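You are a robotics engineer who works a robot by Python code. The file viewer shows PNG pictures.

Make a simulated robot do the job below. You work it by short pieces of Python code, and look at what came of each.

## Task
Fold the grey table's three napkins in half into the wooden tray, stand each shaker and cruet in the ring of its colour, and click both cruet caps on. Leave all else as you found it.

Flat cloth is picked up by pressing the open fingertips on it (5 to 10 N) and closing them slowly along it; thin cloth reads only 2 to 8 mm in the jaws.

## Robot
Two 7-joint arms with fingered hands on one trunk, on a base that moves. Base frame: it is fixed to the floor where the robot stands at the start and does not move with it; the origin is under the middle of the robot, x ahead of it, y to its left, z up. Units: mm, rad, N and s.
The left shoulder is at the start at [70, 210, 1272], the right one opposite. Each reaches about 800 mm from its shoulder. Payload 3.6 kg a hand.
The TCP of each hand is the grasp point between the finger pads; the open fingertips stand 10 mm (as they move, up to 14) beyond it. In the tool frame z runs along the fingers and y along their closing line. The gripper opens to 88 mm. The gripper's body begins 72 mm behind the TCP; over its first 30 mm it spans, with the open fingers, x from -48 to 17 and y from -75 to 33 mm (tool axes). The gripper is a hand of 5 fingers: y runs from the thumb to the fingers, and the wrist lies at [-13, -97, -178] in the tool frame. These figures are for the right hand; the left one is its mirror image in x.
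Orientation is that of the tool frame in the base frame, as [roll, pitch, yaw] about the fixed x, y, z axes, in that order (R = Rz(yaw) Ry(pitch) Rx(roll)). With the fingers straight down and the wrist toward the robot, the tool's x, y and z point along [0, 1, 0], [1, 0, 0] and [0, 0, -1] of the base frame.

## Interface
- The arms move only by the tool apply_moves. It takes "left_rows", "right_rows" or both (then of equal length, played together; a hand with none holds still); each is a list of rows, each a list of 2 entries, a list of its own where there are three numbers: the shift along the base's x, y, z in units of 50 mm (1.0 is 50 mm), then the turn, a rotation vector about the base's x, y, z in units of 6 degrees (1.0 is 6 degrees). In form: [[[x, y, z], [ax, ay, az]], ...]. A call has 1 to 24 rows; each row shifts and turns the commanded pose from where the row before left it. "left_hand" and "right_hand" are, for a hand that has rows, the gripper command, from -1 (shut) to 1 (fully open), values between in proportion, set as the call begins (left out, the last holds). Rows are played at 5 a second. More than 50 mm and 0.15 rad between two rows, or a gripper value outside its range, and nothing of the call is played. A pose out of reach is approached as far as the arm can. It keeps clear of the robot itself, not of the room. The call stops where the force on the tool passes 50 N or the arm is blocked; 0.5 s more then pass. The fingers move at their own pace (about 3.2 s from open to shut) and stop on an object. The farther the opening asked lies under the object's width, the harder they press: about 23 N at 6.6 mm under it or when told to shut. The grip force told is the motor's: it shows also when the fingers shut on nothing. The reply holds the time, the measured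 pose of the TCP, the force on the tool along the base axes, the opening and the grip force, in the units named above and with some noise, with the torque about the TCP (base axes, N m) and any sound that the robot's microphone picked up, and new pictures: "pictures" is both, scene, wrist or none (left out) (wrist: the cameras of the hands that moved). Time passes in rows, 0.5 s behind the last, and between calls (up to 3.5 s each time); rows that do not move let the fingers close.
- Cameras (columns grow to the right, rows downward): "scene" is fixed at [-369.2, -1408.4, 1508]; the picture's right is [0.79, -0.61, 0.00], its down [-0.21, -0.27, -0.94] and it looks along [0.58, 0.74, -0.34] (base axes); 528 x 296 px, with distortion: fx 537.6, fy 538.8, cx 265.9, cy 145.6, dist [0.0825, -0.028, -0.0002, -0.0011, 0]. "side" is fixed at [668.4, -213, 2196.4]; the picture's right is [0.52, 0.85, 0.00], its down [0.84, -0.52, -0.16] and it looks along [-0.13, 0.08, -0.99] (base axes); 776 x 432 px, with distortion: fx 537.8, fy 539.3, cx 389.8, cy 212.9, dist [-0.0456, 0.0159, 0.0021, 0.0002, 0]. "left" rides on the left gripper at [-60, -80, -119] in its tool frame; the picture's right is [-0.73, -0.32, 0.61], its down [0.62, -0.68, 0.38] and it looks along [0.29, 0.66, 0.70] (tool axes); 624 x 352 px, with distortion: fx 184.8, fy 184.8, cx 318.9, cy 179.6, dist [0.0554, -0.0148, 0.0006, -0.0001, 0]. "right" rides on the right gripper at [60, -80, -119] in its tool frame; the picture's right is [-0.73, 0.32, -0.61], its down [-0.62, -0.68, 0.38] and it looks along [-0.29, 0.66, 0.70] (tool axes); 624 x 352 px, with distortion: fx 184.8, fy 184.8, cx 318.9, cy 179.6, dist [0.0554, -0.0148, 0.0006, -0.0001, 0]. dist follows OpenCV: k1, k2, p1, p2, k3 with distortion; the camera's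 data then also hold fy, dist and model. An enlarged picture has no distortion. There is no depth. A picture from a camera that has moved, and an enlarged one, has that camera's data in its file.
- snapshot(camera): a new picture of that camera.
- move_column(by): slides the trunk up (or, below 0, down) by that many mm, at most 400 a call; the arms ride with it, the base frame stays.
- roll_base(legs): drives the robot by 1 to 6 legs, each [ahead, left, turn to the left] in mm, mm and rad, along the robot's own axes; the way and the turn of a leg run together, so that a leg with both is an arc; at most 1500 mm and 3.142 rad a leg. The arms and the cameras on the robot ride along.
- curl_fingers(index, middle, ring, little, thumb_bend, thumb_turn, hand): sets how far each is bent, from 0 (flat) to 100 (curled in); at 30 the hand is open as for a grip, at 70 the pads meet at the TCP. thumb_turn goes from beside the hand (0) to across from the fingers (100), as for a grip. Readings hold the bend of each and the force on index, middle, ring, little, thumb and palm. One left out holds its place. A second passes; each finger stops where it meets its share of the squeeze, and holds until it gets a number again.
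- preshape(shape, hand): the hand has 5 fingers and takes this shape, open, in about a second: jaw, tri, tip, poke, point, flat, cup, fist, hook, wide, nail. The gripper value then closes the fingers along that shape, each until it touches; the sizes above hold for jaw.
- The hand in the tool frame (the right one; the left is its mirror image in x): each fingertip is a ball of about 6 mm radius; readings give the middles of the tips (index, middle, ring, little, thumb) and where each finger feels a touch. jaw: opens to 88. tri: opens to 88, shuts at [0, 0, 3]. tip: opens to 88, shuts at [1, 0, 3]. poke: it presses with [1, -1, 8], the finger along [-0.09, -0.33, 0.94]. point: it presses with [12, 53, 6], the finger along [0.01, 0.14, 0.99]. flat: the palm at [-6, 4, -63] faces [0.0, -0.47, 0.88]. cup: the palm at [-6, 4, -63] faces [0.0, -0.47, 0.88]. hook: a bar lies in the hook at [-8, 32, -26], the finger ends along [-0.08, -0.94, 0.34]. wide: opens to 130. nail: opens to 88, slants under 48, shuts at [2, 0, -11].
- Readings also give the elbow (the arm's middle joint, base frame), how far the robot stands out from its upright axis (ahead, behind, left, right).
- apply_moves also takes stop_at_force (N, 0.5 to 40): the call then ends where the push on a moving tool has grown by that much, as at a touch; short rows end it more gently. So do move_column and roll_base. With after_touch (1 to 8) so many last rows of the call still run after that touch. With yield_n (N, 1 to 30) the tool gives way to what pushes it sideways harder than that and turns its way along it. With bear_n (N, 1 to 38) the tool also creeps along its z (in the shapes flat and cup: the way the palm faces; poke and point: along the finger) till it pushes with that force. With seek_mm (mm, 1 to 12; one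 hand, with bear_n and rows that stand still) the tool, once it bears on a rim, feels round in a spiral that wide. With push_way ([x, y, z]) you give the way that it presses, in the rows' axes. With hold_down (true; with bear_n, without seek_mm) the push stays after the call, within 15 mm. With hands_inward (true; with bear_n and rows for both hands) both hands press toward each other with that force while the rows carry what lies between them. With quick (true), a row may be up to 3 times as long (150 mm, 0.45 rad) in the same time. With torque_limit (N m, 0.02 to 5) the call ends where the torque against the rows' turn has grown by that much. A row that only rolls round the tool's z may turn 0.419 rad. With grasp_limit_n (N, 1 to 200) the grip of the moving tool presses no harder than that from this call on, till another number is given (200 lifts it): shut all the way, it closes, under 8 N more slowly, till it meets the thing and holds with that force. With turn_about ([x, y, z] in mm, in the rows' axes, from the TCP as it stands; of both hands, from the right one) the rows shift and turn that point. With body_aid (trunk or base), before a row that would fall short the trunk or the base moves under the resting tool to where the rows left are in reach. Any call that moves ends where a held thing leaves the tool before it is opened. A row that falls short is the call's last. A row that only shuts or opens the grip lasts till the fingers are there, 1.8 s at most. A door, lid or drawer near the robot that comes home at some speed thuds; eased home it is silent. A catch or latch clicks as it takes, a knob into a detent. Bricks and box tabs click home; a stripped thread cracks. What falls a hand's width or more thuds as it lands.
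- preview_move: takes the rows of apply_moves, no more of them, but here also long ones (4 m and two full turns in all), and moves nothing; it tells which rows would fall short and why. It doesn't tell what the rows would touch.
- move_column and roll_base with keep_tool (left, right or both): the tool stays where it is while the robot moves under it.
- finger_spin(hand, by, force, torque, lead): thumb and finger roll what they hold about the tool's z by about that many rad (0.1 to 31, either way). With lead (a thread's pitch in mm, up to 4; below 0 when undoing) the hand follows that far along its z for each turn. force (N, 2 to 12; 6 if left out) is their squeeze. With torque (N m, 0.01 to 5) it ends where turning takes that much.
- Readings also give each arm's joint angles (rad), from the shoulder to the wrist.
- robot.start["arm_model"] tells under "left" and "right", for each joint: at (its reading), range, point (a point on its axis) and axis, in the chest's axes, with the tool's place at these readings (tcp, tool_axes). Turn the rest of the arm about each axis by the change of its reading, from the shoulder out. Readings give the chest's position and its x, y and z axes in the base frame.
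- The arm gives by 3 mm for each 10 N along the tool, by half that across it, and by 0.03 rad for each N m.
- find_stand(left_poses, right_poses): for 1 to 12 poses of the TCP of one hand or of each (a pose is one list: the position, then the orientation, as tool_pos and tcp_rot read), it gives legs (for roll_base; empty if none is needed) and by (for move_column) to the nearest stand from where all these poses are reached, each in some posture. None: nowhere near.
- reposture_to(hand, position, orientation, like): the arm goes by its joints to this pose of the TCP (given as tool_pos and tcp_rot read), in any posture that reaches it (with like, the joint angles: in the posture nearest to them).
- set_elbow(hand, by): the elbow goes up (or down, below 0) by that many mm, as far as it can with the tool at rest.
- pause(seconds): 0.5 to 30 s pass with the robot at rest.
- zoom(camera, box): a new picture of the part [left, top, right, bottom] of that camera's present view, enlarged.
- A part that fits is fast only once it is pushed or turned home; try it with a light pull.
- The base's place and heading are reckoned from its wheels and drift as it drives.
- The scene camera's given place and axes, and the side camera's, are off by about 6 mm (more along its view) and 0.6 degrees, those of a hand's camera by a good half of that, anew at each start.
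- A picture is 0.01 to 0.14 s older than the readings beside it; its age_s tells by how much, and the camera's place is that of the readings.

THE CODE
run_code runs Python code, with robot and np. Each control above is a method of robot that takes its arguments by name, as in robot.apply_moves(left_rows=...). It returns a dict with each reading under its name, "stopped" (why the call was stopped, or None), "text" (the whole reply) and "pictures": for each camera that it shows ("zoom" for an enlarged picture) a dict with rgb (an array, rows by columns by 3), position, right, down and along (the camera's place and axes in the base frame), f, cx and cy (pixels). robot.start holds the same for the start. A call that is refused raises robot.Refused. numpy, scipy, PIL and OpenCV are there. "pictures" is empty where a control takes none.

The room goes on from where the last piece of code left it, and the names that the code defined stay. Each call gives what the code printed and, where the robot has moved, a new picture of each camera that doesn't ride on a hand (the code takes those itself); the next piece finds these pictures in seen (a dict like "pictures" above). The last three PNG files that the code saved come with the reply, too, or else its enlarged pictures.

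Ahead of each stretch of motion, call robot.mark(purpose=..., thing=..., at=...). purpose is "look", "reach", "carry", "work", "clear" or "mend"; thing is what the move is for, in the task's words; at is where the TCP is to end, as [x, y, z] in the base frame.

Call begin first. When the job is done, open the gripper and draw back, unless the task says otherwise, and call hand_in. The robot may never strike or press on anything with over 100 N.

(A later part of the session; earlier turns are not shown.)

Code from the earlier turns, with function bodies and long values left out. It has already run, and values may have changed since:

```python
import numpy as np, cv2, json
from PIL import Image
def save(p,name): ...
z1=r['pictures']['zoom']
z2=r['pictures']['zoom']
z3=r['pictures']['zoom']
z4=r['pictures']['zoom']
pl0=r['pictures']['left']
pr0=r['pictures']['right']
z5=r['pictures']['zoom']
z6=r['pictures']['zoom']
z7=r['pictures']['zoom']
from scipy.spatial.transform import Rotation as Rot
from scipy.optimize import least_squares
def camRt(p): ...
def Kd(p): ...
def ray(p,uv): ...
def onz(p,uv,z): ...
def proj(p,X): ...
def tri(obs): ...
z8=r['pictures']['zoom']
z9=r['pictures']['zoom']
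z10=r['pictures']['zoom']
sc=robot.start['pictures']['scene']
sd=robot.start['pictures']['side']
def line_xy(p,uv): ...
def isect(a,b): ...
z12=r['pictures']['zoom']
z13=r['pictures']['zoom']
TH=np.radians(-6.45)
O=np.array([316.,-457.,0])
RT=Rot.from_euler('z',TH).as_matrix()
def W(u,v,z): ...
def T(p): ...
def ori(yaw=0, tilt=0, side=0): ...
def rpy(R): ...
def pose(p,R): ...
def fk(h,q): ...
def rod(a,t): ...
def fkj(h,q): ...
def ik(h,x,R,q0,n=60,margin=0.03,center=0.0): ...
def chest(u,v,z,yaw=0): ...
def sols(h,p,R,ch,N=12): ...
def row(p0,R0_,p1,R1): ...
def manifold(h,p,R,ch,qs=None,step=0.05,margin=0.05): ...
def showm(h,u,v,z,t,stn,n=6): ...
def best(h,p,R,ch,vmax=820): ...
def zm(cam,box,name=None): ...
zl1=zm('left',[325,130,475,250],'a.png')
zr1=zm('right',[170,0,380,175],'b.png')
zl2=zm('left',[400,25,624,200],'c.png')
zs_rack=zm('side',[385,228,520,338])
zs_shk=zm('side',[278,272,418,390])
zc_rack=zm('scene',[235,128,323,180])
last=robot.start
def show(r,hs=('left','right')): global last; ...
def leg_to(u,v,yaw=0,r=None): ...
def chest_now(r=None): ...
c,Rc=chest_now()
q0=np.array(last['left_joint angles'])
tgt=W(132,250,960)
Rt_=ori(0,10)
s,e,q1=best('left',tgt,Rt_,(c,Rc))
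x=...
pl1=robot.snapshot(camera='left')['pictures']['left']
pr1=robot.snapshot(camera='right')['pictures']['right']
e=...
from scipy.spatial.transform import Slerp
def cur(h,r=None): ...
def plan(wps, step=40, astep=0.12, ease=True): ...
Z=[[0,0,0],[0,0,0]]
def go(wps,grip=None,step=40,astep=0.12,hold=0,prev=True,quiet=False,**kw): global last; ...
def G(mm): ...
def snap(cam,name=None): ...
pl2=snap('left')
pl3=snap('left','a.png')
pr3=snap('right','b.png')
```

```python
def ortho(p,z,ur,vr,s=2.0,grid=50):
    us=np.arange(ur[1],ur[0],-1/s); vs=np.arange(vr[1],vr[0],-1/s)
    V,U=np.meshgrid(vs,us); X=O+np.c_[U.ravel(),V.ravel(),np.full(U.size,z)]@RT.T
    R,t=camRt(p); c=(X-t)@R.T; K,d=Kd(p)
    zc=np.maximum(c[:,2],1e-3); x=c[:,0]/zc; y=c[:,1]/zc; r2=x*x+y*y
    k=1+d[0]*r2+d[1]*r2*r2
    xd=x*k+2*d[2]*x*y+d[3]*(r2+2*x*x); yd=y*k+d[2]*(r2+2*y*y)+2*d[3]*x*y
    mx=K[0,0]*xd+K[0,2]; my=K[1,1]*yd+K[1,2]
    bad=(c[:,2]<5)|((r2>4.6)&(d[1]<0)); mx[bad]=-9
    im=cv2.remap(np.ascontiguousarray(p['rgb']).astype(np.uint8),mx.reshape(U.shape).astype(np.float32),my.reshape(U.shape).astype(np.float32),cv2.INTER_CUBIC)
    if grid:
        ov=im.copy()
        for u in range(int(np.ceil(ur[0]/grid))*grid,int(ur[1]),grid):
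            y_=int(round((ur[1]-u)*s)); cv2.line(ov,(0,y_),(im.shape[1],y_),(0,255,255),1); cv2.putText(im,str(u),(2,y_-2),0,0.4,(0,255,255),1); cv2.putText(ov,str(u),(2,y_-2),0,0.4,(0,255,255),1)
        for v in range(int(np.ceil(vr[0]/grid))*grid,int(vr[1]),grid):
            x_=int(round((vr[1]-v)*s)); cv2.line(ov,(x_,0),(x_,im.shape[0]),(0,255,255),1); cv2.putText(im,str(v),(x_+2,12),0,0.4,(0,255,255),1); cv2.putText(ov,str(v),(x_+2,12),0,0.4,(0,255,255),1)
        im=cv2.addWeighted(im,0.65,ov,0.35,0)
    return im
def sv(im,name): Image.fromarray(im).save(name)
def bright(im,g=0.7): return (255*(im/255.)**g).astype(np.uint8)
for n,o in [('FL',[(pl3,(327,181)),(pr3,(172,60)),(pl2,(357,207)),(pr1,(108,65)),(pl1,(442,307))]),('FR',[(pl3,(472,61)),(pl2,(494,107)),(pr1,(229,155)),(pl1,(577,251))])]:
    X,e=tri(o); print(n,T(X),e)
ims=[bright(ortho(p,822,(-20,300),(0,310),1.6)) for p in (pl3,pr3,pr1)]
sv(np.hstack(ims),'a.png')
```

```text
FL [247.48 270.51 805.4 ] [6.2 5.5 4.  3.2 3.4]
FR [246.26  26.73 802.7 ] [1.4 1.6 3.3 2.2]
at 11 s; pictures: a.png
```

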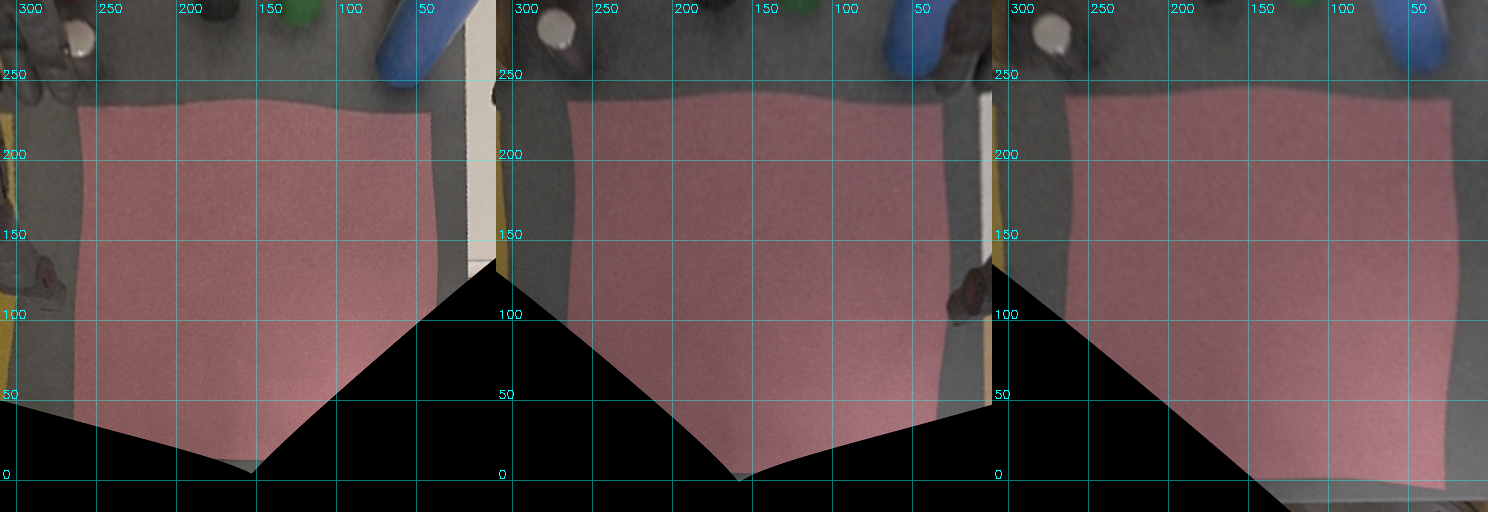

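```python
O0=O.copy(); TH0=TH; RT0=RT.copy()
CAL={c:np.zeros(6) for c in ('side','scene','left','right')}   # dt (mm, cam axes), rotvec (mrad)
DR={0:np.zeros(3),1:np.zeros(3)}  # drift of each stand: du,dv (mm), dtheta (mrad) about (130,400)
PIV=np.array([130.,400.,0])
def campose(p,cal=None,dr=None):
    cal=cal or CAL; dr=dr or DR
    R,t=camRt(p); U,_,Vt=np.linalg.svd(R); R=U@Vt
    a=cal[p['cam']]; t=t+R.T@a[:3]; R=Rot.from_rotvec(a[3:]/1000).as_matrix()@R
    t=RT0.T@(t-O0); R=R@RT0
    d=dr[p['stand']] if p['cam'] in('left','right') else np.zeros(3)
    Rz=rod([0,0,1],d[2]/1000); t=Rz@(t-PIV)+PIV+np.r_[d[:2],0]; R=R@Rz.T
    return R,t
def pj(p,X,Rt=None):
    R,t=Rt or campose(p); c=(np.atleast_2d(X)-t)@R.T; K,d=Kd(p)
    zc=np.maximum(c[:,2],1e-3); x=c[:,0]/zc; y=c[:,1]/zc; r2=x*x+y*y; k=1+d[0]*r2+d[1]*r2*r2
    uv=np.c_[K[0,0]*(x*k+2*d[2]*x*y+d[3]*(r2+2*x*x))+K[0,2],K[1,1]*(y*k+d[2]*(r2+2*y*y)+2*d[3]*x*y)+K[1,2]]
    uv[(c[:,2]<5)|((r2>4.6)&(d[1]<0))]=-999
    return uv
def rayT(p,uv):
    K,d=Kd(p); R,t=campose(p)
    n=cv2.undistortPointsIter(np.array([[uv]],float),K,d,None,None,(3,100,1e-9))[0,0]
    v=R.T@np.array([n[0],n[1],1.]); return t,v/np.linalg.norm(v)
def onzT(p,uv,z):
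    t,v=rayT(p,uv); return t+v*(z-t[2])/v[2]
def triT(obs):
    A=np.zeros((3,3));b=np.zeros(3); rs=[rayT(p,uv) for p,uv in obs]
    for t,v in rs: M=np.eye(3)-np.outer(v,v); A+=M;b+=M@t
    X=np.linalg.solve(A,b); return X,np.array([np.linalg.norm(np.cross(v,X-t)) for t,v in rs])
def ortho(p,z,ur,vr,s=2.0,grid=50):
    us=ur[1]-np.arange(int(round((ur[1]-ur[0])*s))+1)/s; vs=vr[1]-np.arange(int(round((vr[1]-vr[0])*s))+1)/s
    V,U=np.meshgrid(vs,us); uv=pj(p,np.c_[U.ravel(),V.ravel(),np.full(U.size,z)]).astype(np.float32)
    im=cv2.remap(np.ascontiguousarray(p['rgb']).astype(np.uint8),uv[:,0].reshape(U.shape),uv[:,1].reshape(U.shape),cv2.INTER_CUBIC)
    if grid:
        im=bright(im); ov=im.copy()
        for u in range(int(np.ceil(ur[0]/grid))*grid,int(ur[1]),grid):
            y_=int(round((ur[1]-u)*s)); cv2.line(ov,(0,y_),(im.shape[1],y_),(0,255,255),1)
            for I in (im,ov): cv2.putText(I,str(u),(2,y_-2),0,0.4,(0,255,255),1)
        for v in range(int(np.ceil(vr[0]/grid))*grid,int(vr[1]),grid):
            x_=int(round((vr[1]-v)*s)); cv2.line(ov,(x_,0),(x_,im.shape[0]),(0,255,255),1)
            for I in (im,ov): cv2.putText(I,str(v),(x_+2,12),0,0.4,(0,255,255),1)
        im=cv2.addWeighted(im,0.65,ov,0.35,0)
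    return im
STAND=1
def tag(p,cam,stand): p['cam']=cam; p['stand']=stand; return p
for p in (z1,z2,z4,z5,z8,z10,sd,zs_rack,zs_shk): tag(p,'side',0)
for p in (z3,z6,z7,z9,z12,z13,sc,zc_rack): tag(p,'scene',0)
for p in (pl0,zl1,zl2): tag(p,'left',0)
for p in (pr0,zr1): tag(p,'right',0)
for p in (pl1,pl2,pl3): tag(p,'left',1)
for p in (pr1,pr3): tag(p,'right',1)
def zm(cam,box,name=None):
    p=tag(robot.zoom(camera=cam,box=[int(round(b)) for b in box])['pictures']['zoom'],cam,STAND)
    if name: save(p,name)
    return p
def snap(cam,name=None):
    p=tag(robot.snapshot(camera=cam)['pictures'][cam],cam,STAND)
    if name: save(p,name)
    return p
zs_y=zm('side',[345,85,600,275])
FE={'pNR':(7.4,32.8),'pNL':(11,276.7),'pFL':(257.9,270.8),'pFR':(254.8,24.9),'yNR':(5.8,322.9),'yFL':(257.7,563.4),'yFR':(254.8,318.7),'yNL':(9,568),'gNL':(8.8,862.9),'gNR':(4.4,614.4),'gFR':(253,608.7),'gFL':(256.5,855.7)}
REF={k:(z5 if k[0]=='p' else zs_y) for k in FE}
PT={k:np.array([*v,821.]) for k,v in FE.items()}
for n,a in [('green',(230,245)),('red',(306,209)),('black',(382,172)),('white',(459,136)),('yellow',(505,230)),('purple',(429,267)),('orange',(352,304)),('blue',(275,341))]:
    PT['r_'+n]=onzT(z2,a,858); REF['r_'+n]=zs_rack
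REFUV={k:pj(REF[k],PT[k])[0] for k in PT}
def match(p,k,srch=25,s=2,dbg=None):
    half=32 if k[0]=='r' else 18
    X=onzT(REF[k],REFUV[k],PT[k][2]); uv=pj(p,X)[0]; H,Wd=p['rgb'].shape[:2]
    if not(6<uv[0]<Wd-6 and 6<uv[1]<H-6): return None
    A=ortho(REF[k],X[2],(X[0]-half,X[0]+half),(X[1]-half,X[1]+half),s,0).astype(np.float32)
    B=ortho(p,X[2],(X[0]-half-srch,X[0]+half+srch),(X[1]-half-srch,X[1]+half+srch),s,0).astype(np.float32)
    A=cv2.GaussianBlur(A,(0,0),1.5); B=cv2.GaussianBlur(B,(0,0),1.0)
    m=cv2.matchTemplate(B,A,cv2.TM_CCOEFF_NORMED); i,j=np.unravel_index(m.argmax(),m.shape)
    if not(0<i<m.shape[0]-1 and 0<j<m.shape[1]-1): return None
    di=0.5*(m[i-1,j]-m[i+1,j])/(m[i-1,j]-2*m[i,j]+m[i+1,j]); dj=0.5*(m[i,j-1]-m[i,j+1])/(m[i,j-1]-2*m[i,j]+m[i,j+1])
    sh=np.array([srch-(i+di)/s,srch-(j+dj)/s,0])
    return pj(p,X+sh)[0],m[i,j],sh
VIEWS={'pl0':pl0,'zl1':zl1,'pr0':pr0,'zr1':zr1,'pl1':pl1,'pr1':pr1,'pl2':pl2,'pl3':pl3,'pr3':pr3,'z6':z6,'z7':z7,'zc_rack':zc_rack}
for vn,p in VIEWS.items():
    s_=''
    for k in PT:
        m=match(p,k,srch=30)
        if m and m[1]>0.75: s_+=f' {k}:{m[1]:.2f}({m[2][0]:.0f},{m[2][1]:.0f})'
    print(vn,s_)
```

```text
pl0  pFL:0.82(-6,4) yFL:0.96(-12,-6) yFR:0.96(-12,4) gFL:0.93(-13,-17) r_green:0.88(-19,5) r_red:0.88(-19,1) r_black:0.85(-20,-3) r_white:0.86(-20,-7) r_yellow:0.85(-24,-7) r_purple:0.82(-23,-3) r_orange:0.82(-24,1) r_blue:0.78(-24,5)
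zl1  pFL:0.79(-6,4) yFR:0.95(-12,4) r_green:0.85(-19,4) r_red:0.88(-20,0) r_black:0.82(-19,-4) r_white:0.83(-20,-8) r_yellow:0.82(-25,-8) r_purple:0.80(-24,-3) r_orange:0.79(-24,1) r_blue:0.76(-25,5)
pr0  pNL:0.82(-17,-4) pFR:0.80(-20,22) yNR:0.98(-17,-6) yFR:0.92(-24,-3) r_red:0.84(29,-13)
zr1  pFR:0.81(-20,22) yFR:0.94(-24,-3) r_green:0.79(29,-10) r_red:0.84(29,-14)
pl1  pFL:0.92(-4,-0) pFR:0.94(-4,5) yFR:0.95(-5,-4) r_green:0.88(-8,-8) r_red:0.87(-8,-11) r_black:0.88(-9,-14) r_white:0.91(-9,-16) r_yellow:0.84(-12,-16) r_blue:0.81(-12,-8)
pr1  pFR:0.92(-16,-1) yFR:0.94(-19,-8)
pl2  pFR:0.90(-22,13) yFL:0.88(-22,-29) yFR:0.94(-22,-11)
pl3  pFR:0.89(-24,15)
pr3  pFR:0.85(-19,6) yFR:0.93(-22,-8)
z6  pNL:0.80(2,2) yNR:0.94(2,3) yFL:0.82(11,20) yFR:0.89(10,12) gFR:0.90(11,21) gFL:0.87(5,29) r_green:0.93(-1,-4) r_red:0.93(-1,-2) r_black:0.92(-1,-0) r_yellow:0.92(3,5) r_purple:0.91(2,3) r_orange:0.92(2,1)
z7  pNL:0.79(1,3) pFR:0.90(10,4) yNR:0.93(1,3) yFL:0.81(11,21) yFR:0.88(10,13) gFR:0.89(11,20) gFL:0.89(5,29) r_green:0.92(-1,-3) r_red:0.92(-1,-2) r_black:0.93(-1,0) r_yellow:0.90(3,6) r_purple:0.90(2,3) r_orange:0.90(2,2)
zc_rack  r_green:0.93(-1,-5) r_red:0.94(-1,-3) r_black:0.91(-1,-1) r_yellow:0.94(2,4) r_purple:0.92(2,2) r_orange:0.94(2,0)
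at 11 s; pictures: 043_zoom.png
```

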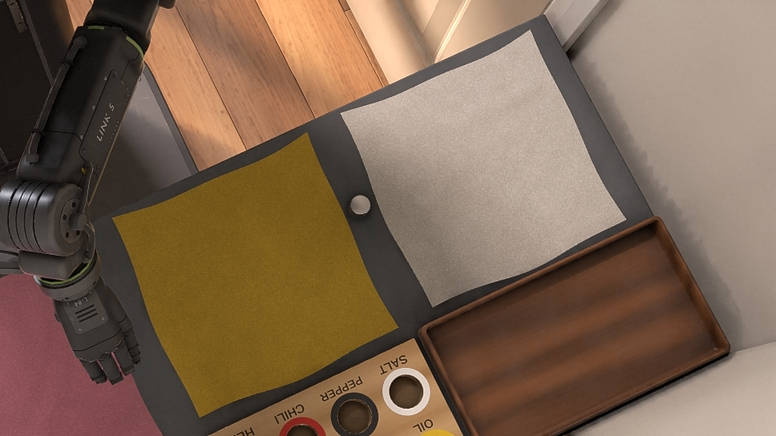

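```python
OBS={}
def gather(names,srch,thr):
    for vn in names:
        p=VIEWS[vn]
        for k in PT:
            if k in GONE and p.get('late',0)>=GONE[k]: continue
            m=match(p,k,srch=srch)
            if m and m[1]>thr and np.abs(m[2]).max()<srch-1.5: OBS[(vn,k)]=m[0]
            else: OBS.pop((vn,k),None)
GONE={}
ZT=[810.,845.]; ZPRI=None
def bundle(verbose=True):
    global ZT
    ks=list(PT); cams=list(CAL); sts=[s for s in DR if s!=0]
    x0=np.r_[np.concatenate([CAL[c] for c in cams]),np.concatenate([DR[s] for s in sts]),ZT,np.concatenate([PT[k][:2] for k in ks])]
    sig={'side':np.r_[4,4,8,7,7,7],'scene':np.r_[4,4,8,7,7,7],'left':np.r_[2,2,4,4,4,4],'right':np.r_[2,2,4,4,4,4]}
    def unp(x):
        cal={c:x[6*i:6*i+6] for i,c in enumerate(cams)}; o=24
        dr={0:np.zeros(3),**{s:x[o+3*i:o+3*i+3] for i,s in enumerate(sts)}}; o+=3*len(sts)
        zt=x[o:o+2]; o+=2
        return cal,dr,zt,{k:np.r_[x[o+2*i:o+2*i+2],zt[1] if k[0]=='r' else zt[0]] for i,k in enumerate(ks)}
    groups={}
    for (vn,k),uv in OBS.items(): groups.setdefault(id(VIEWS[vn]),[VIEWS[vn],vn,[]])[2].append((k,uv))
    for k in ks: groups.setdefault(id(REF[k]),[REF[k],'ref',[]])[2].append((k,REFUV[k]))
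    def res(x,det=False):
        cal,dr,zt,pt=unp(x); out=[]; D=[]
        for p,vn,ob in groups.values():
            Rt=campose(p,cal,dr); X=np.array([pt[k] for k,_ in ob]); e=pj(p,X,Rt)-np.array([u for _,u in ob])
            dist=((X-Rt[1])@Rt[0].T)[:,2]; mm=e*dist[:,None]/p['f']
            out.append((mm/(0.6+0.3*dist[:,None]/p['f'])).ravel()); D.append((vn,[k for k,_ in ob],np.linalg.norm(mm,axis=1)))
        if det: return D
        e=np.concatenate(out); e=np.sign(e)*np.sqrt(2*np.log1p(e*e/2))
        pri=[cal[c]/sig[c] for c in cams]+[dr[s]/np.r_[8,8,12] for s in sts]
        if ZPRI: pri.append(np.array([(zt[0]-ZPRI)/0.7]))
        return np.r_[e,np.concatenate(pri)]
    s=least_squares(res,x0); cal,dr,zt,pt=unp(s.x)
    CAL.update(cal); DR.update(dr); PT.update(pt); ZT=list(zt)
    if verbose:
        print('cal',CAL); print('drift',DR,'z',ZT)
        for vn,kk,e in res(s.x,True): print(vn,len(kk),'med %.1f max %.1f %s'%(np.median(e),e.max(),kk[e.argmax()]))
gather(VIEWS,32,0.8)
for k in list(OBS):
    if k[0] in('pr0','zr1') and k[1][0]=='r': OBS.pop(k)
bundle(False)
for it in range(2):
    gather(VIEWS,10,0.8); bundle(it==1)
for k in PT: print(k,PT[k])
```

```text
cal {'side': array([-0.22, -0.87,  3.86, -2.65,  1.67,  4.86]), 'scene': array([ -1.95,   2.37,   5.93,  12.41,   2.57, -11.26]), 'left': array([-1.85, -0.45, -6.52, -1.43,  4.07,  5.83]), 'right': array([ 0.33,  0.58,  6.81,  3.71,  0.1 , -1.7 ])}
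drift {0: array([0., 0., 0.]), 1: array([ 0.11,  0.36, -1.42])} z [np.float64(803.4055563323802), np.float64(830.6128510888309)]
pl0 11 med 0.7 max 3.4 gFL
zl1 9 med 0.5 max 0.8 r_yellow
pr0 7 med 0.5 max 0.7 r_orange
zr1 5 med 0.2 max 0.3 yFR
pl1 9 med 0.5 max 1.5 pFL
pr1 2 med 0.5 max 0.6 yFR
pl2 4 med 0.4 max 0.6 gFR
pl3 1 med 0.2 max 0.2 pFR
pr3 2 med 0.1 max 0.2 yFR
z6 12 med 0.2 max 0.8 gFL
z7 12 med 0.3 max 1.3 gFL
zc_rack 6 med 0.3 max 0.3 r_yellow
ref 4 med 0.1 max 0.8 pFL
ref 8 med 0.1 max 3.0 gFL
ref 8 med 0.1 max 0.2 r_white
pNR [  0.03  29.36 803.41]
pNL [  2.37 275.95 803.41]
pFL [252.49 271.78 803.41]
pFR [250.05  22.62 803.41]
yNR [ -3.07 322.51 803.41]
yFL [250.79 566.82 803.41]
yFR [248.54 319.45 803.41]
yNL [ -1.13 570.33 803.41]
gNL [ -2.87 868.45 803.41]
gNR [ -6.03 617.21 803.41]
gFR [246.48 611.98 803.41]
gFL [244.79 863.47 803.41]
r_green [320.93 345.83 830.61]
r_red [320.55 409.03 830.61]
r_black [319.56 472.96 830.61]
r_white [319.45 537.78 830.61]
r_yellow [397.31 537.93 830.61]
r_purple [398.08 473.99 830.61]
r_orange [398.63 409.93 830.61]
r_blue [398.96 346.25 830.61]
at 11 s; pictures: none, as the robot has not moved
```

```python
def set_stand():
    global O,RT,TH
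    d=DR[STAND]; Rz=rod([0,0,1],d[2]/1000)
    # table = Rz(t0-PIV)+PIV+d ; t0=RT0^T(p-O0)
    RT=RT0@Rz.T; O=O0+RT0@(PIV-Rz.T@(PIV+np.r_[d[:2],0])); TH=TH0-d[2]/1000
set_stand()
sv(ortho(z5,803.4,(-30,290),(0,320),2.5),'a.png')
sv(ortho(zs_y,803.4,(-30,290),(300,900),2),'b.png')
X,e=triT([(z10,(604,238)),(z12,(149,69))]); print(X,e); X2,e=triT([(z10,(262,396)),(z12,(361,178))]); print(X2,e)
sv(ortho(z10,X2[2],(240,470),(540,920),3,grid=20),'c.png')
print('corner', [onzT(sd,uv,z) for uv,z in [((622,238),840),((776,198),1350)]])
```

```text
[429.72 886.54 831.16] [3.13 3.13]
[429.05 582.47 832.57] [0.55 0.55]
corner [array([430.19, 882.2 , 840.  ]), array([ 438.35,  918.81, 1350.  ])]
at 11 s; pictures: a.png, b.png, c.png
```

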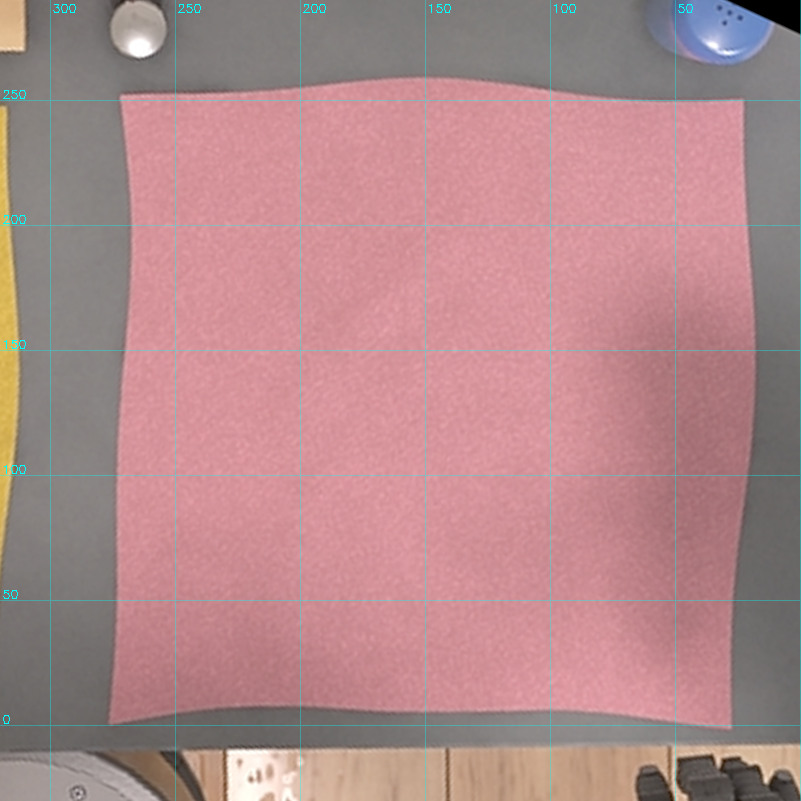

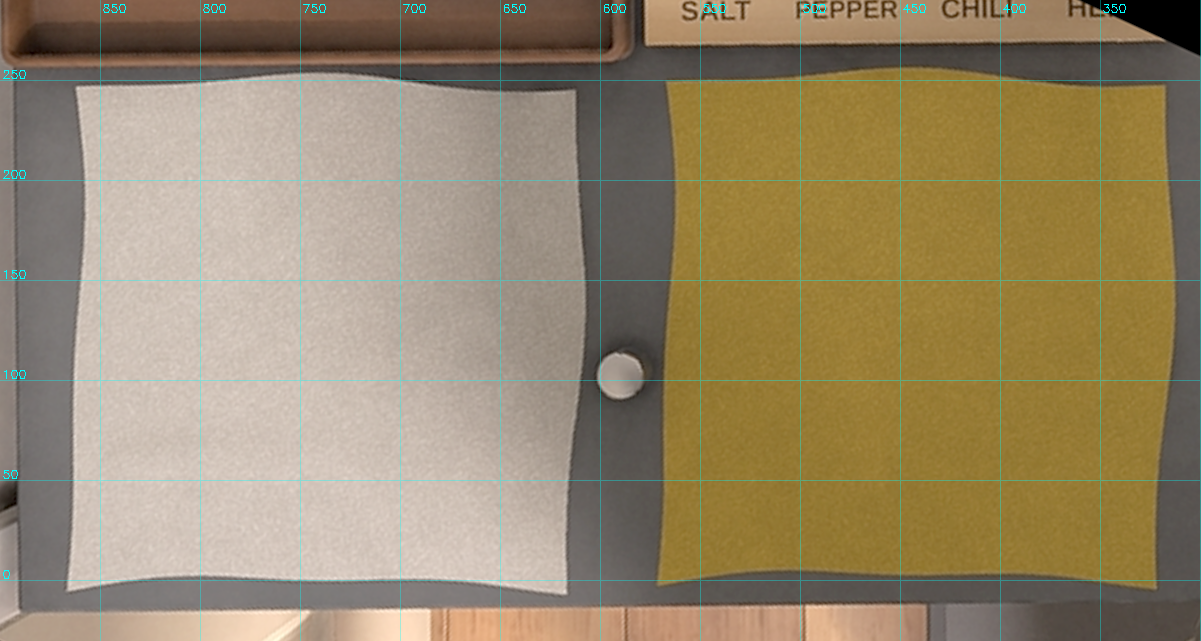

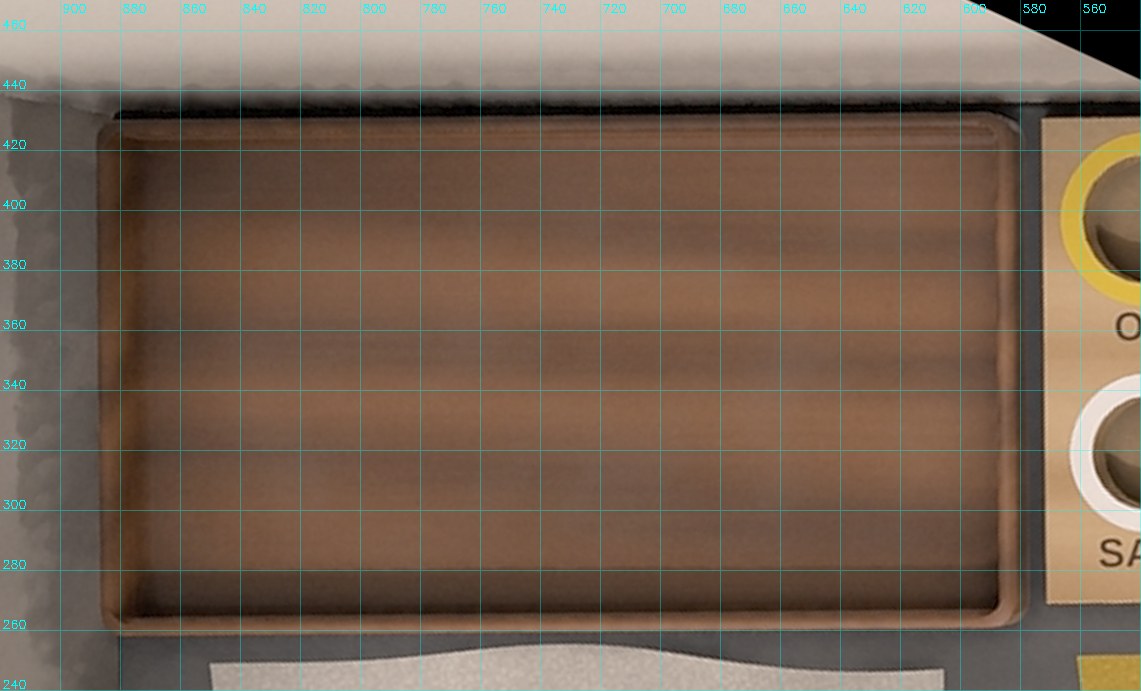

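```python
robot.mark(purpose='reach',thing='pink napkin',at=list(W(129,239,812)))
r=go({'left':[(W(129.5,239,819),ori())],'right':[(W(128,55,819),ori())]},step=30)
r=robot.apply_moves(left_rows=[Z]*5,right_rows=[Z]*5,bear_n=7); show(r)
print(r['left_fingertips'],r['right_fingertips'])
a=snap('left','a.png'); b=snap('right','b.png')
```

```text
stopped: None t 12.8
left T [129.76 239.36 819.2 ] rot [-3.14, 0.0, 1.461] F [0.1, -0.3, 0.1] open 71.9 grip 0.1 ff [0.0, 0.0, 0.1, 0.0, 0.0, 0.0] elbow [-163.  463. 1053.] q [-0.094, -0.012, -0.808, 1.536, -0.602, -1.068, 0.979]
right T [127.98  55.13 819.6 ] rot [3.138, 0.0, 1.457] F [0.0, 0.0, 0.4] open 70.4 grip 0.1 ff [0.0, 0.0, 0.0, 0.0, 0.1, 0.1] elbow [-242.  -28. 1080.] q [-0.394, 0.342, -0.209, 1.845, -0.021, -0.77, 0.412]
base [123.8, -155.1, -0.111] chest [-223.96  277.56 1359.6 ]
left joints allow a turn about the tool's z of: [3.316, -0.175] | right joints allow a turn about the tool's z of: [0.698, -4.712]
stopped: None t 14.5
left T [129.56 239.34 809.8 ] rot [3.135, -0.002, 1.461] F [-0.6, -0.3, 6.3] open 71.3 grip 0.1 ff [0.0, 0.1, 0.1, 0.0, 0.0, 0.0] elbow [-162.  463. 1053.] q [-0.089, -0.017, -0.808, 1.492, -0.62, -1.035, 1.005]
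right T [127.88  55.12 809.7 ] rot [3.135, 0.002, 1.457] F [0.8, 0.1, 4.0] open 70.4 grip 0.0 ff [0.1, 0.0, 0.0, 0.0, 0.0, 0.1] elbow [-240.  -25. 1078.] q [-0.384, 0.332, -0.213, 1.801, -0.031, -0.733, 0.412]
base [123.8, -155.1, -0.111] chest [-225.1   277.84 1359.8 ]
left joints allow a turn about the tool's z of: [3.142, -0.175] | right joints allow a turn about the tool's z of: [0.524, -4.538]
[[-5.2, 40.6, 3.7], [8.6, 40.2, 3.4], [23.7, 41.4, -0.1], [36.0, 40.6, -12.0], [-0.3, -40.2, 3.0]] [[5.8, 41.1, 3.0], [-9.1, 42.5, 2.6], [-22.8, 41.1, -0.1], [-36.1, 41.8, -12.6], [0.5, -42.3, 2.5]]
at 14 s; pictures: scene, side, a.png, b.png
```

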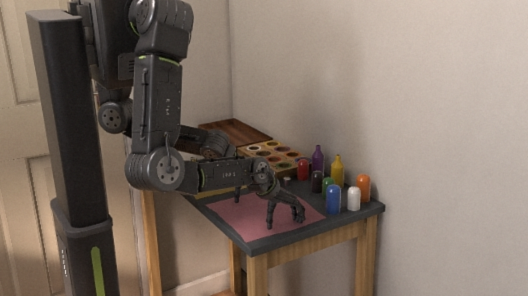

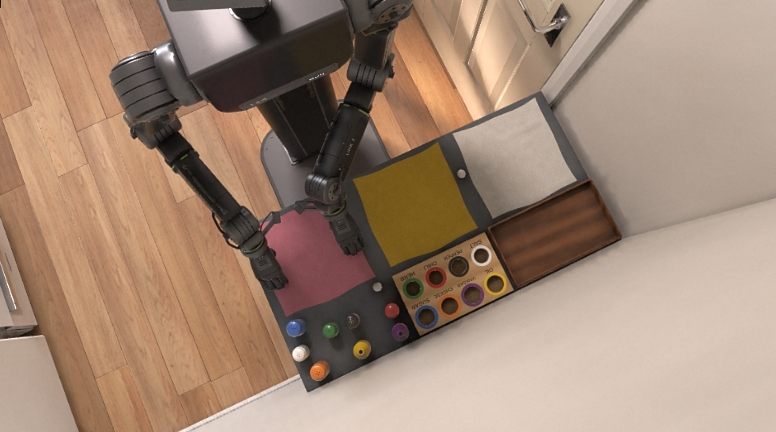

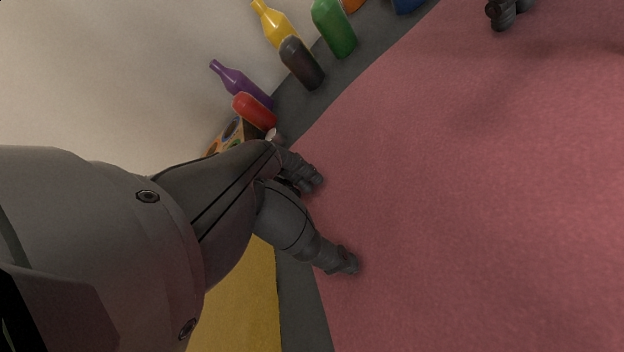

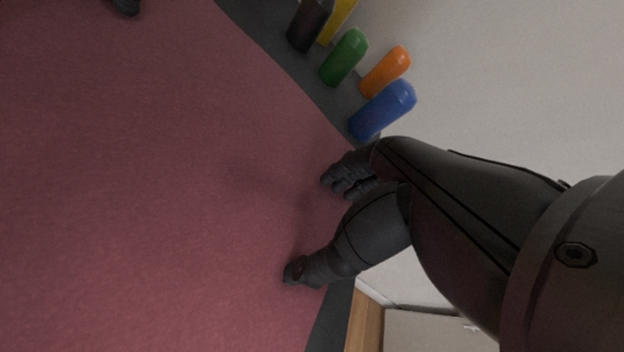

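```python
robot.mark(purpose='work',thing='pink napkin',at=list(W(129,239,812)))
r=robot.apply_moves(left_rows=[Z]*15,right_rows=[Z]*15,bear_n=7,left_hand=-1,right_hand=-1); show(r)
print(r['left_fingertips'],r['right_fingertips'])
a=snap('left','a.png'); b=snap('right','b.png'); c_=zm('scene',[190,160,340,245],'c.png')
```

```text
stopped: None t 21.0
left T [130.23 239.62 810.1 ] rot [3.136, 0.002, 1.461] F [1.4, -0.1, 7.5] open 7.0 grip 23.0 ff [0.0, 0.1, 0.0, 0.0, 0.0, 0.1] elbow [-162.  462. 1053.] q [-0.089, -0.019, -0.805, 1.492, -0.618, -1.031, 1.002]
right T [128.57  55.29 810.  ] rot [3.138, 0.002, 1.464] F [1.0, 1.3, 6.1] open 4.4 grip 23.2 ff [0.1, 0.0, 0.0, 0.0, 0.1, 0.0] elbow [-238.  -27. 1079.] q [-0.38, 0.339, -0.216, 1.801, -0.021, -0.737, 0.407]
base [123.8, -155.0, -0.111] chest [-224.87  278.47 1359.7 ]
left joints allow a turn about the tool's z of: [3.142, -0.175] | right joints allow a turn about the tool's z of: [0.524, -4.538]
[[-5.7, 12.2, 3.0], [9.7, 13.0, 0.6], [22.9, 10.4, 0.8], [35.6, 12.3, -10.5], [-0.2, 10.4, -3.9]] [[5.6, 13.2, 2.1], [-9.1, 5.8, -0.3], [-23.4, 6.8, 0.0], [-34.6, 8.6, -10.5], [0.9, 10.5, -3.7]]
at 21 s; pictures: scene, side, a.png, b.png, c.png
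```

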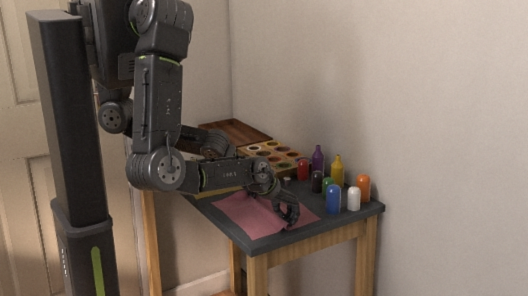

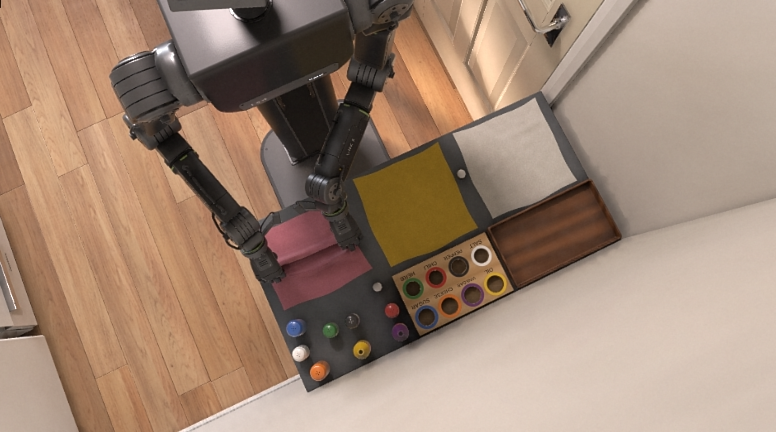

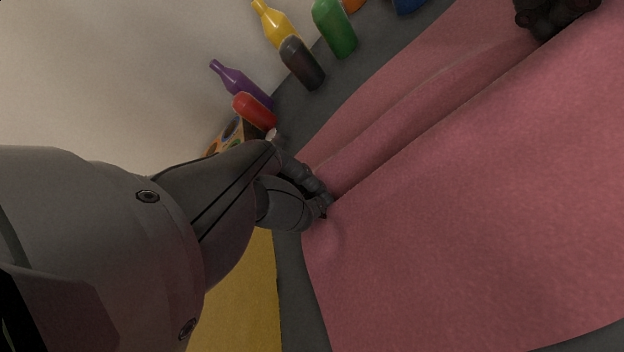

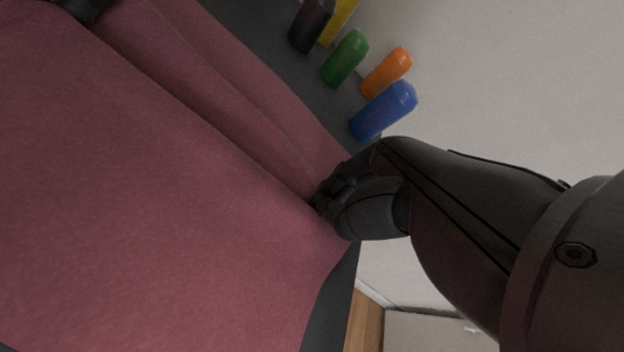

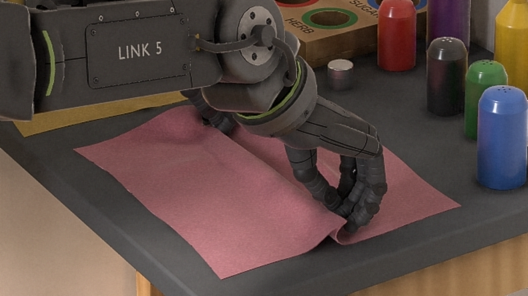

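```python
a=zm('scene',[255,190,320,240],'a.png'); b=zm('side',[245,190,385,320]); sv(ortho(b,802,(-30,290),(0,320),2.5),'b.png'); c_=zm('right',[250,140,400,270],'c.png')
print(last['text'])
```

```text
clock: 21.0
left_tool_pos: [472.4, -233.9, 810.1]
left_tcp_rot: [3.136, 0.002, 1.461]
left_wrist_force: [1.4, -0.1, 7.5]
left_mean force: [1.32, -0.74, 6.99]
left_wrist_torque: [-0.01, -0.11, 0.02]
left_opening: 7.0
left_grip_force: 23.0
left_shape: jaw
left_bend: [65.0, 66.0, 66.0, 66.0, 77.0, 100.0]
left_finger forces: [0.0, 0.1, 0.0, 0.0, 0.0, 0.1]
left_fingertips: [[-5.7, 12.2, 3.0], [9.7, 13.0, 0.6], [22.9, 10.4, 0.8], [35.6, 12.3, -10.5], [-0.2, 10.4, -3.9]]
left_joint angles: [-0.089, -0.019, -0.805, 1.492, -0.618, -1.031, 1.002]
left_elbow: [207.0, 19.0, 1053.0]
right_tool_pos: [450.3, -416.9, 810.0]
right_tcp_rot: [3.138, 0.002, 1.464]
right_wrist_force: [1.0, 1.3, 6.1]
right_mean force: [1.54, -0.41, 6.61]
right_wrist_torque: [0.02, -0.12, -0.01]
right_opening: 4.4
right_grip_force: 23.2
right_shape: jaw
right_bend: [64.0, 71.0, 70.0, 70.0, 78.0, 100.0]
right_finger forces: [0.1, 0.0, 0.0, 0.0, 0.1, 0.0]
right_fingertips: [[5.6, 13.2, 2.1], [-9.1, 5.8, -0.3], [-23.4, 6.8, 0.0], [-34.6, 8.6, -10.5], [0.9, 10.5, -3.7]]
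right_joint angles: [-0.38, 0.339, -0.216, 1.801, -0.021, -0.737, 0.407]
right_elbow: [77.0, -458.0, 1079.0]
left joints allow a turn about the tool's z of: [3.142, -0.175]
right joints allow a turn about the tool's z of: [0.524, -4.538]
trunk travel left (down, up): [-895.0, 45.0]
robot x, y, heading: [123.8, -155.0, -0.111]
stands out: [400.0, 270.0, 280.0, 370.0]
chest position: [123.8, -155.9, 1359.7]
chest axes: [[0.9934, -0.1151, -0.0002], [0.1151, 0.9934, 0.0001], [0.0001, -0.0002, 1.0]]
at 21 s; pictures: a.png, b.png, c.png
```

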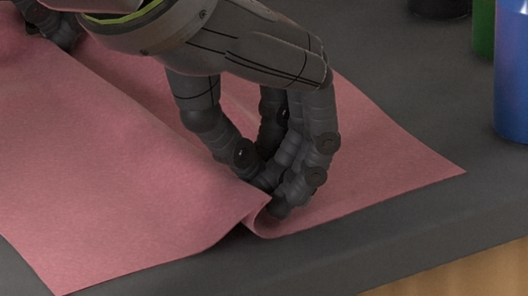

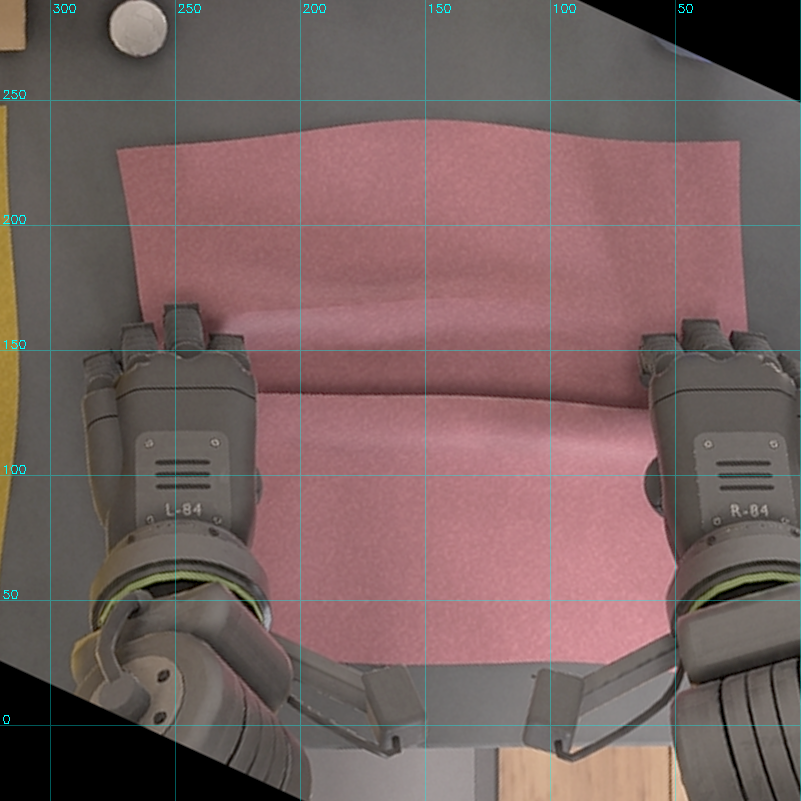

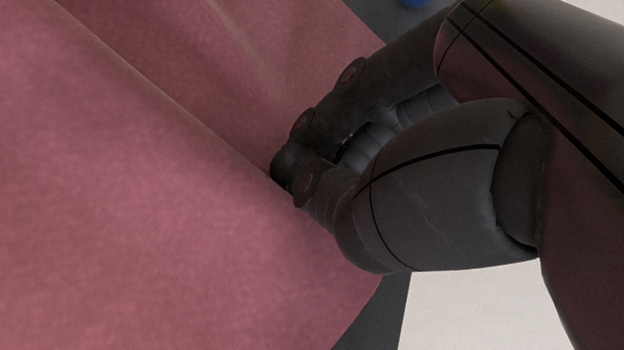

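```python
robot.mark(purpose='carry',thing='pink napkin',at=list(W(129,239,860)))
r=go({'left':[(W(129.5,239,860),ori())],'right':[(W(128,55,860),ori())]},step=15)
print(r['left_fingertips'],r['right_fingertips'])
a=snap('left','a.png'); b=snap('right','b.png'); c_=zm('scene',[190,150,340,245],'c.png')
```

```text
stopped: stopped in row 2 (right hand): the held thing left the tool; the commanded pose is now the measured one t 21.9
left T [128.89 238.96 820.4 ] rot [-3.14, 0.0, 1.461] F [0.0, -0.5, -0.3] open 5.5 grip 0.1 ff [0.0, 0.0, 0.0, 0.0, 0.0, 0.0] elbow [-165.  462. 1053.] q [-0.099, -0.016, -0.805, 1.541, -0.604, -1.068, 0.97]
right T [127.45  54.46 820.2 ] rot [-3.14, 0.003, 1.463] F [0.1, 0.2, 0.5] open 0.0 grip 0.2 ff [0.0, 0.0, 0.1, 0.0, 0.1, 0.1] elbow [-242.  -30. 1080.] q [-0.391, 0.347, -0.211, 1.848, -0.014, -0.777, 0.405]
base [123.7, -155.1, -0.111] chest [-224.36  277.52 1359.6 ]
left joints allow a turn about the tool's z of: [3.316, -0.175] | right joints allow a turn about the tool's z of: [0.698, -4.712] | stopped in row 2 (right hand): the held thing left the tool; the commanded pose is now the measured one
[[-6.1, 6.8, 2.1], [10.2, 13.2, 1.0], [22.9, 7.9, -0.3], [35.0, 10.8, -10.6], [1.2, 10.8, -4.5]] [[5.4, 11.4, 4.1], [-8.5, 5.3, 3.5], [-22.9, 0.5, -0.2], [-36.3, 3.6, -9.4], [0.3, 1.9, 1.8]]
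at 22 s; pictures: scene, side, a.png, b.png, c.png
```

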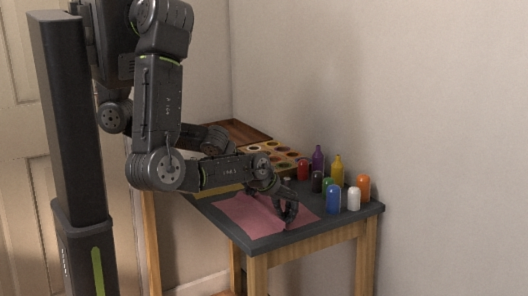

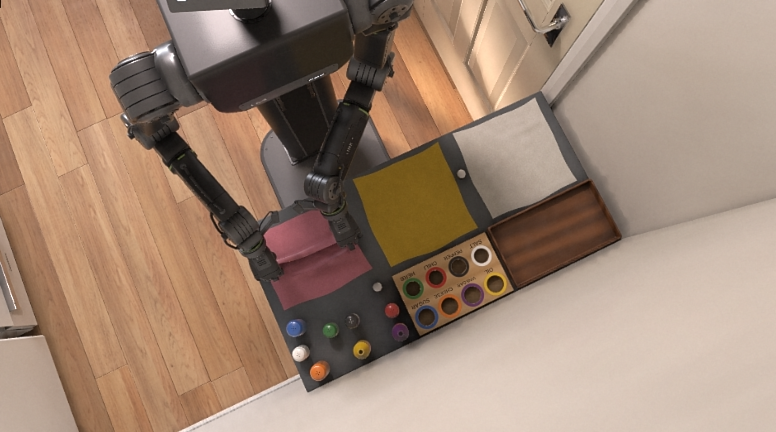

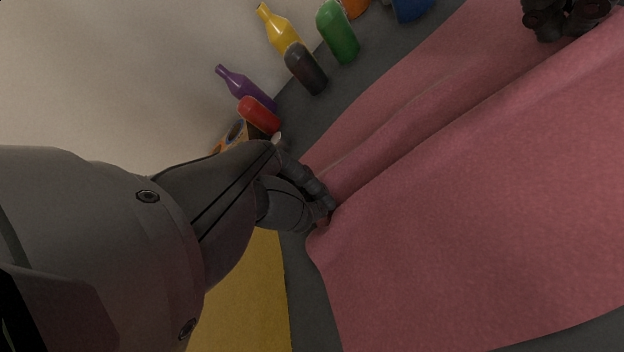

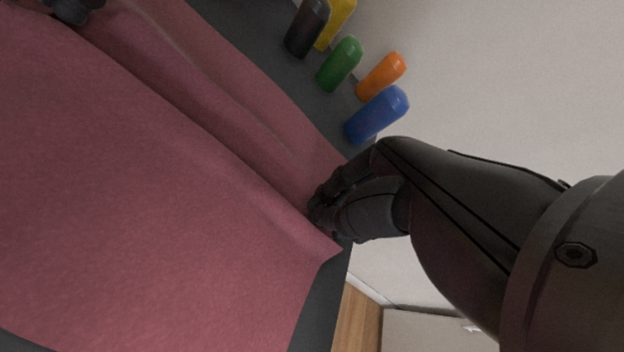

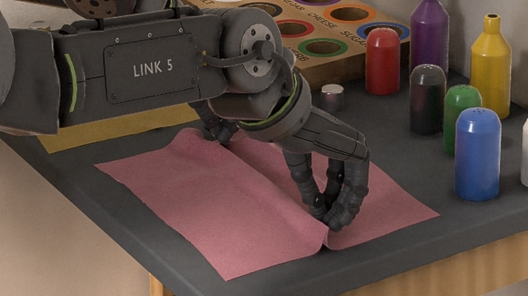

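```python
a=zm('scene',[255,190,320,240],'a.png'); b=zm('left',[250,140,400,270],'b.png'); c_=zm('right',[250,140,400,270],'c.png')
print(last['left_bend'],last['right_bend'])
```

```text
[70.0, 66.0, 68.0, 68.0, 75.0, 100.0] [65.0, 70.0, 71.0, 71.0, 70.0, 100.0]
at 22 s; pictures: a.png, b.png, c.png
```

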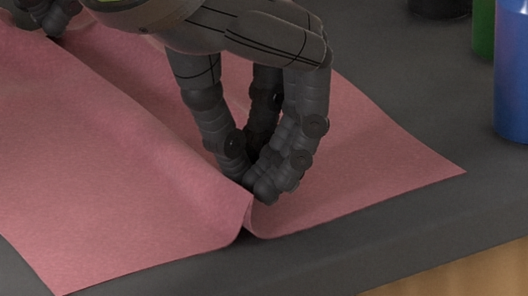

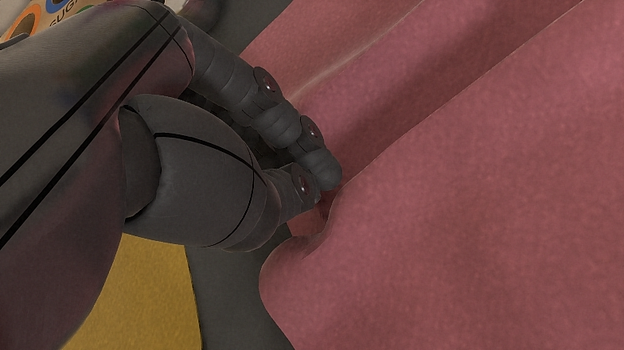

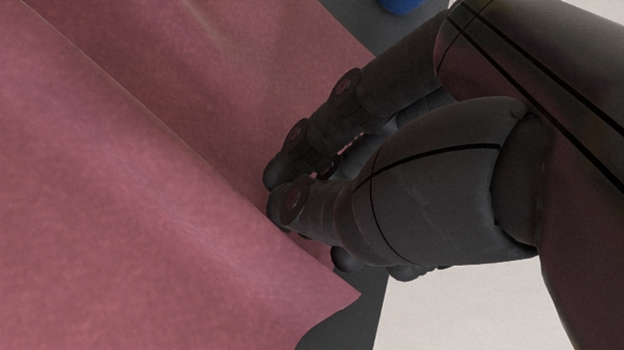

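```python
a=zm('left',[490,0,624,90],'a.png'); b=zm('right',[10,0,150,90],'b.png'); c_=zm('side',[245,190,385,320]); sv(ortho(c_,802,(-30,290),(0,320),2.5),'c.png')
```

```text
at 22 s; pictures: a.png, b.png, c.png
```

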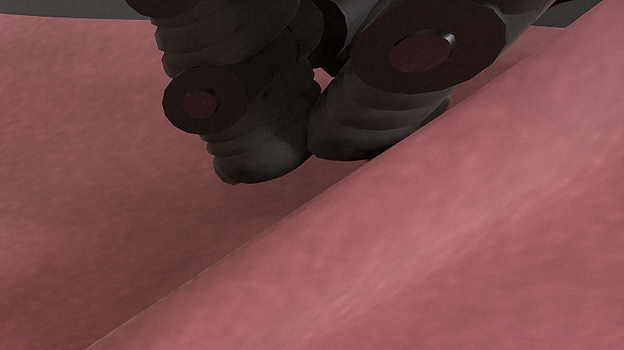

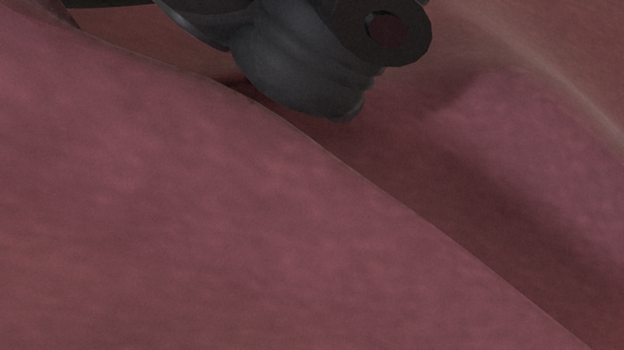

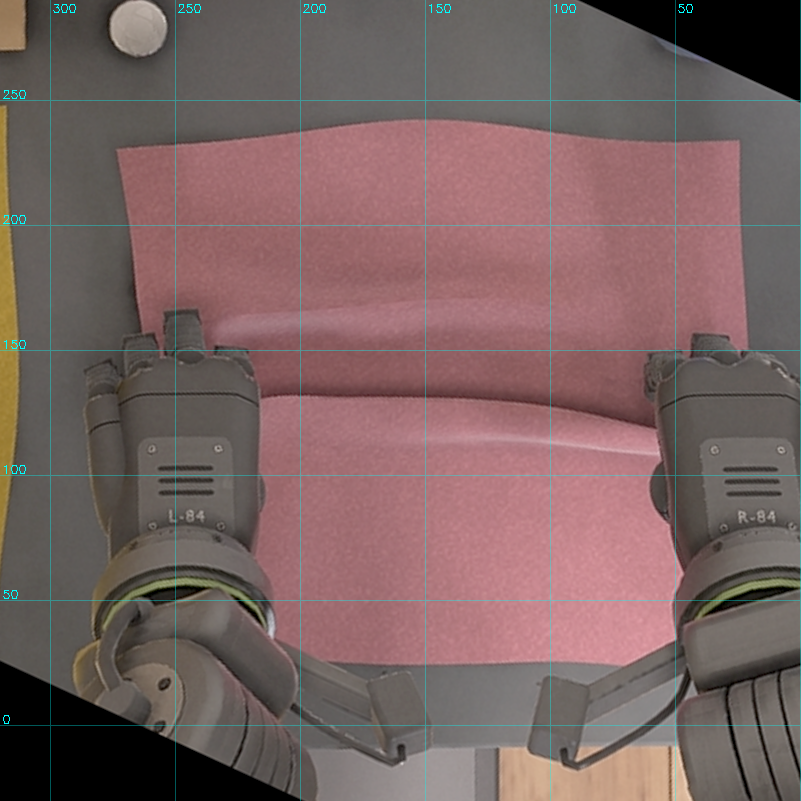

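```python
robot.mark(purpose='mend',thing='pink napkin',at=list(W(128,239,811)))
r=go({'left':[(W(128,239,838),ori())],'right':[(W(127,55,838),ori())]},grip=G(66),step=20,hold=9,quiet=True)
c_=zm('side',[245,190,385,320]); sv(ortho(c_,802,(-30,290),(0,320),2.5),'c.png'); a=zm('scene',[200,170,330,245],'a.png'); b=snap('right','b.png')
show(r); print(r['left_fingertips'],r['right_fingertips'])
```

```text
stopped: None t 24.2
left T [127.97 239.16 838.3 ] rot [-3.14, 0.0, 1.461] F [-0.1, -0.3, -0.2] open 68.0 grip 0.2 ff [0.0, 0.1, 0.0, 0.0, 0.0, 0.0] elbow [-169.  464. 1053.] q [-0.112, -0.012, -0.805, 1.614, -0.593, -1.119, 0.932]
right T [126.98  55.12 838.2 ] rot [-3.14, 0.003, 1.463] F [0.0, 0.5, -0.8] open 68.6 grip 0.1 ff [0.0, 0.0, 0.0, 0.1, 0.0, 0.1] elbow [-244.  -34. 1083.] q [-0.407, 0.36, -0.202, 1.92, -0.003, -0.833, 0.403]
base [123.8, -155.1, -0.111] chest [-224.05  277.45 1359.6 ]
left joints allow a turn about the tool's z of: [3.665, -0.175] | right joints allow a turn about the tool's z of: [0.698, -4.712]
[[-5.0, 39.0, 2.7], [9.2, 38.6, 2.3], [23.0, 38.4, -0.3], [35.0, 40.1, -12.4], [0.8, -39.2, 2.6]] [[5.2, 39.0, 4.2], [-9.5, 39.5, 4.7], [-23.4, 38.9, 0.2], [-35.7, 40.0, -12.0], [0.0, -39.7, 2.6]]
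at 24 s; pictures: scene, side, c.png, a.png, b.png
```

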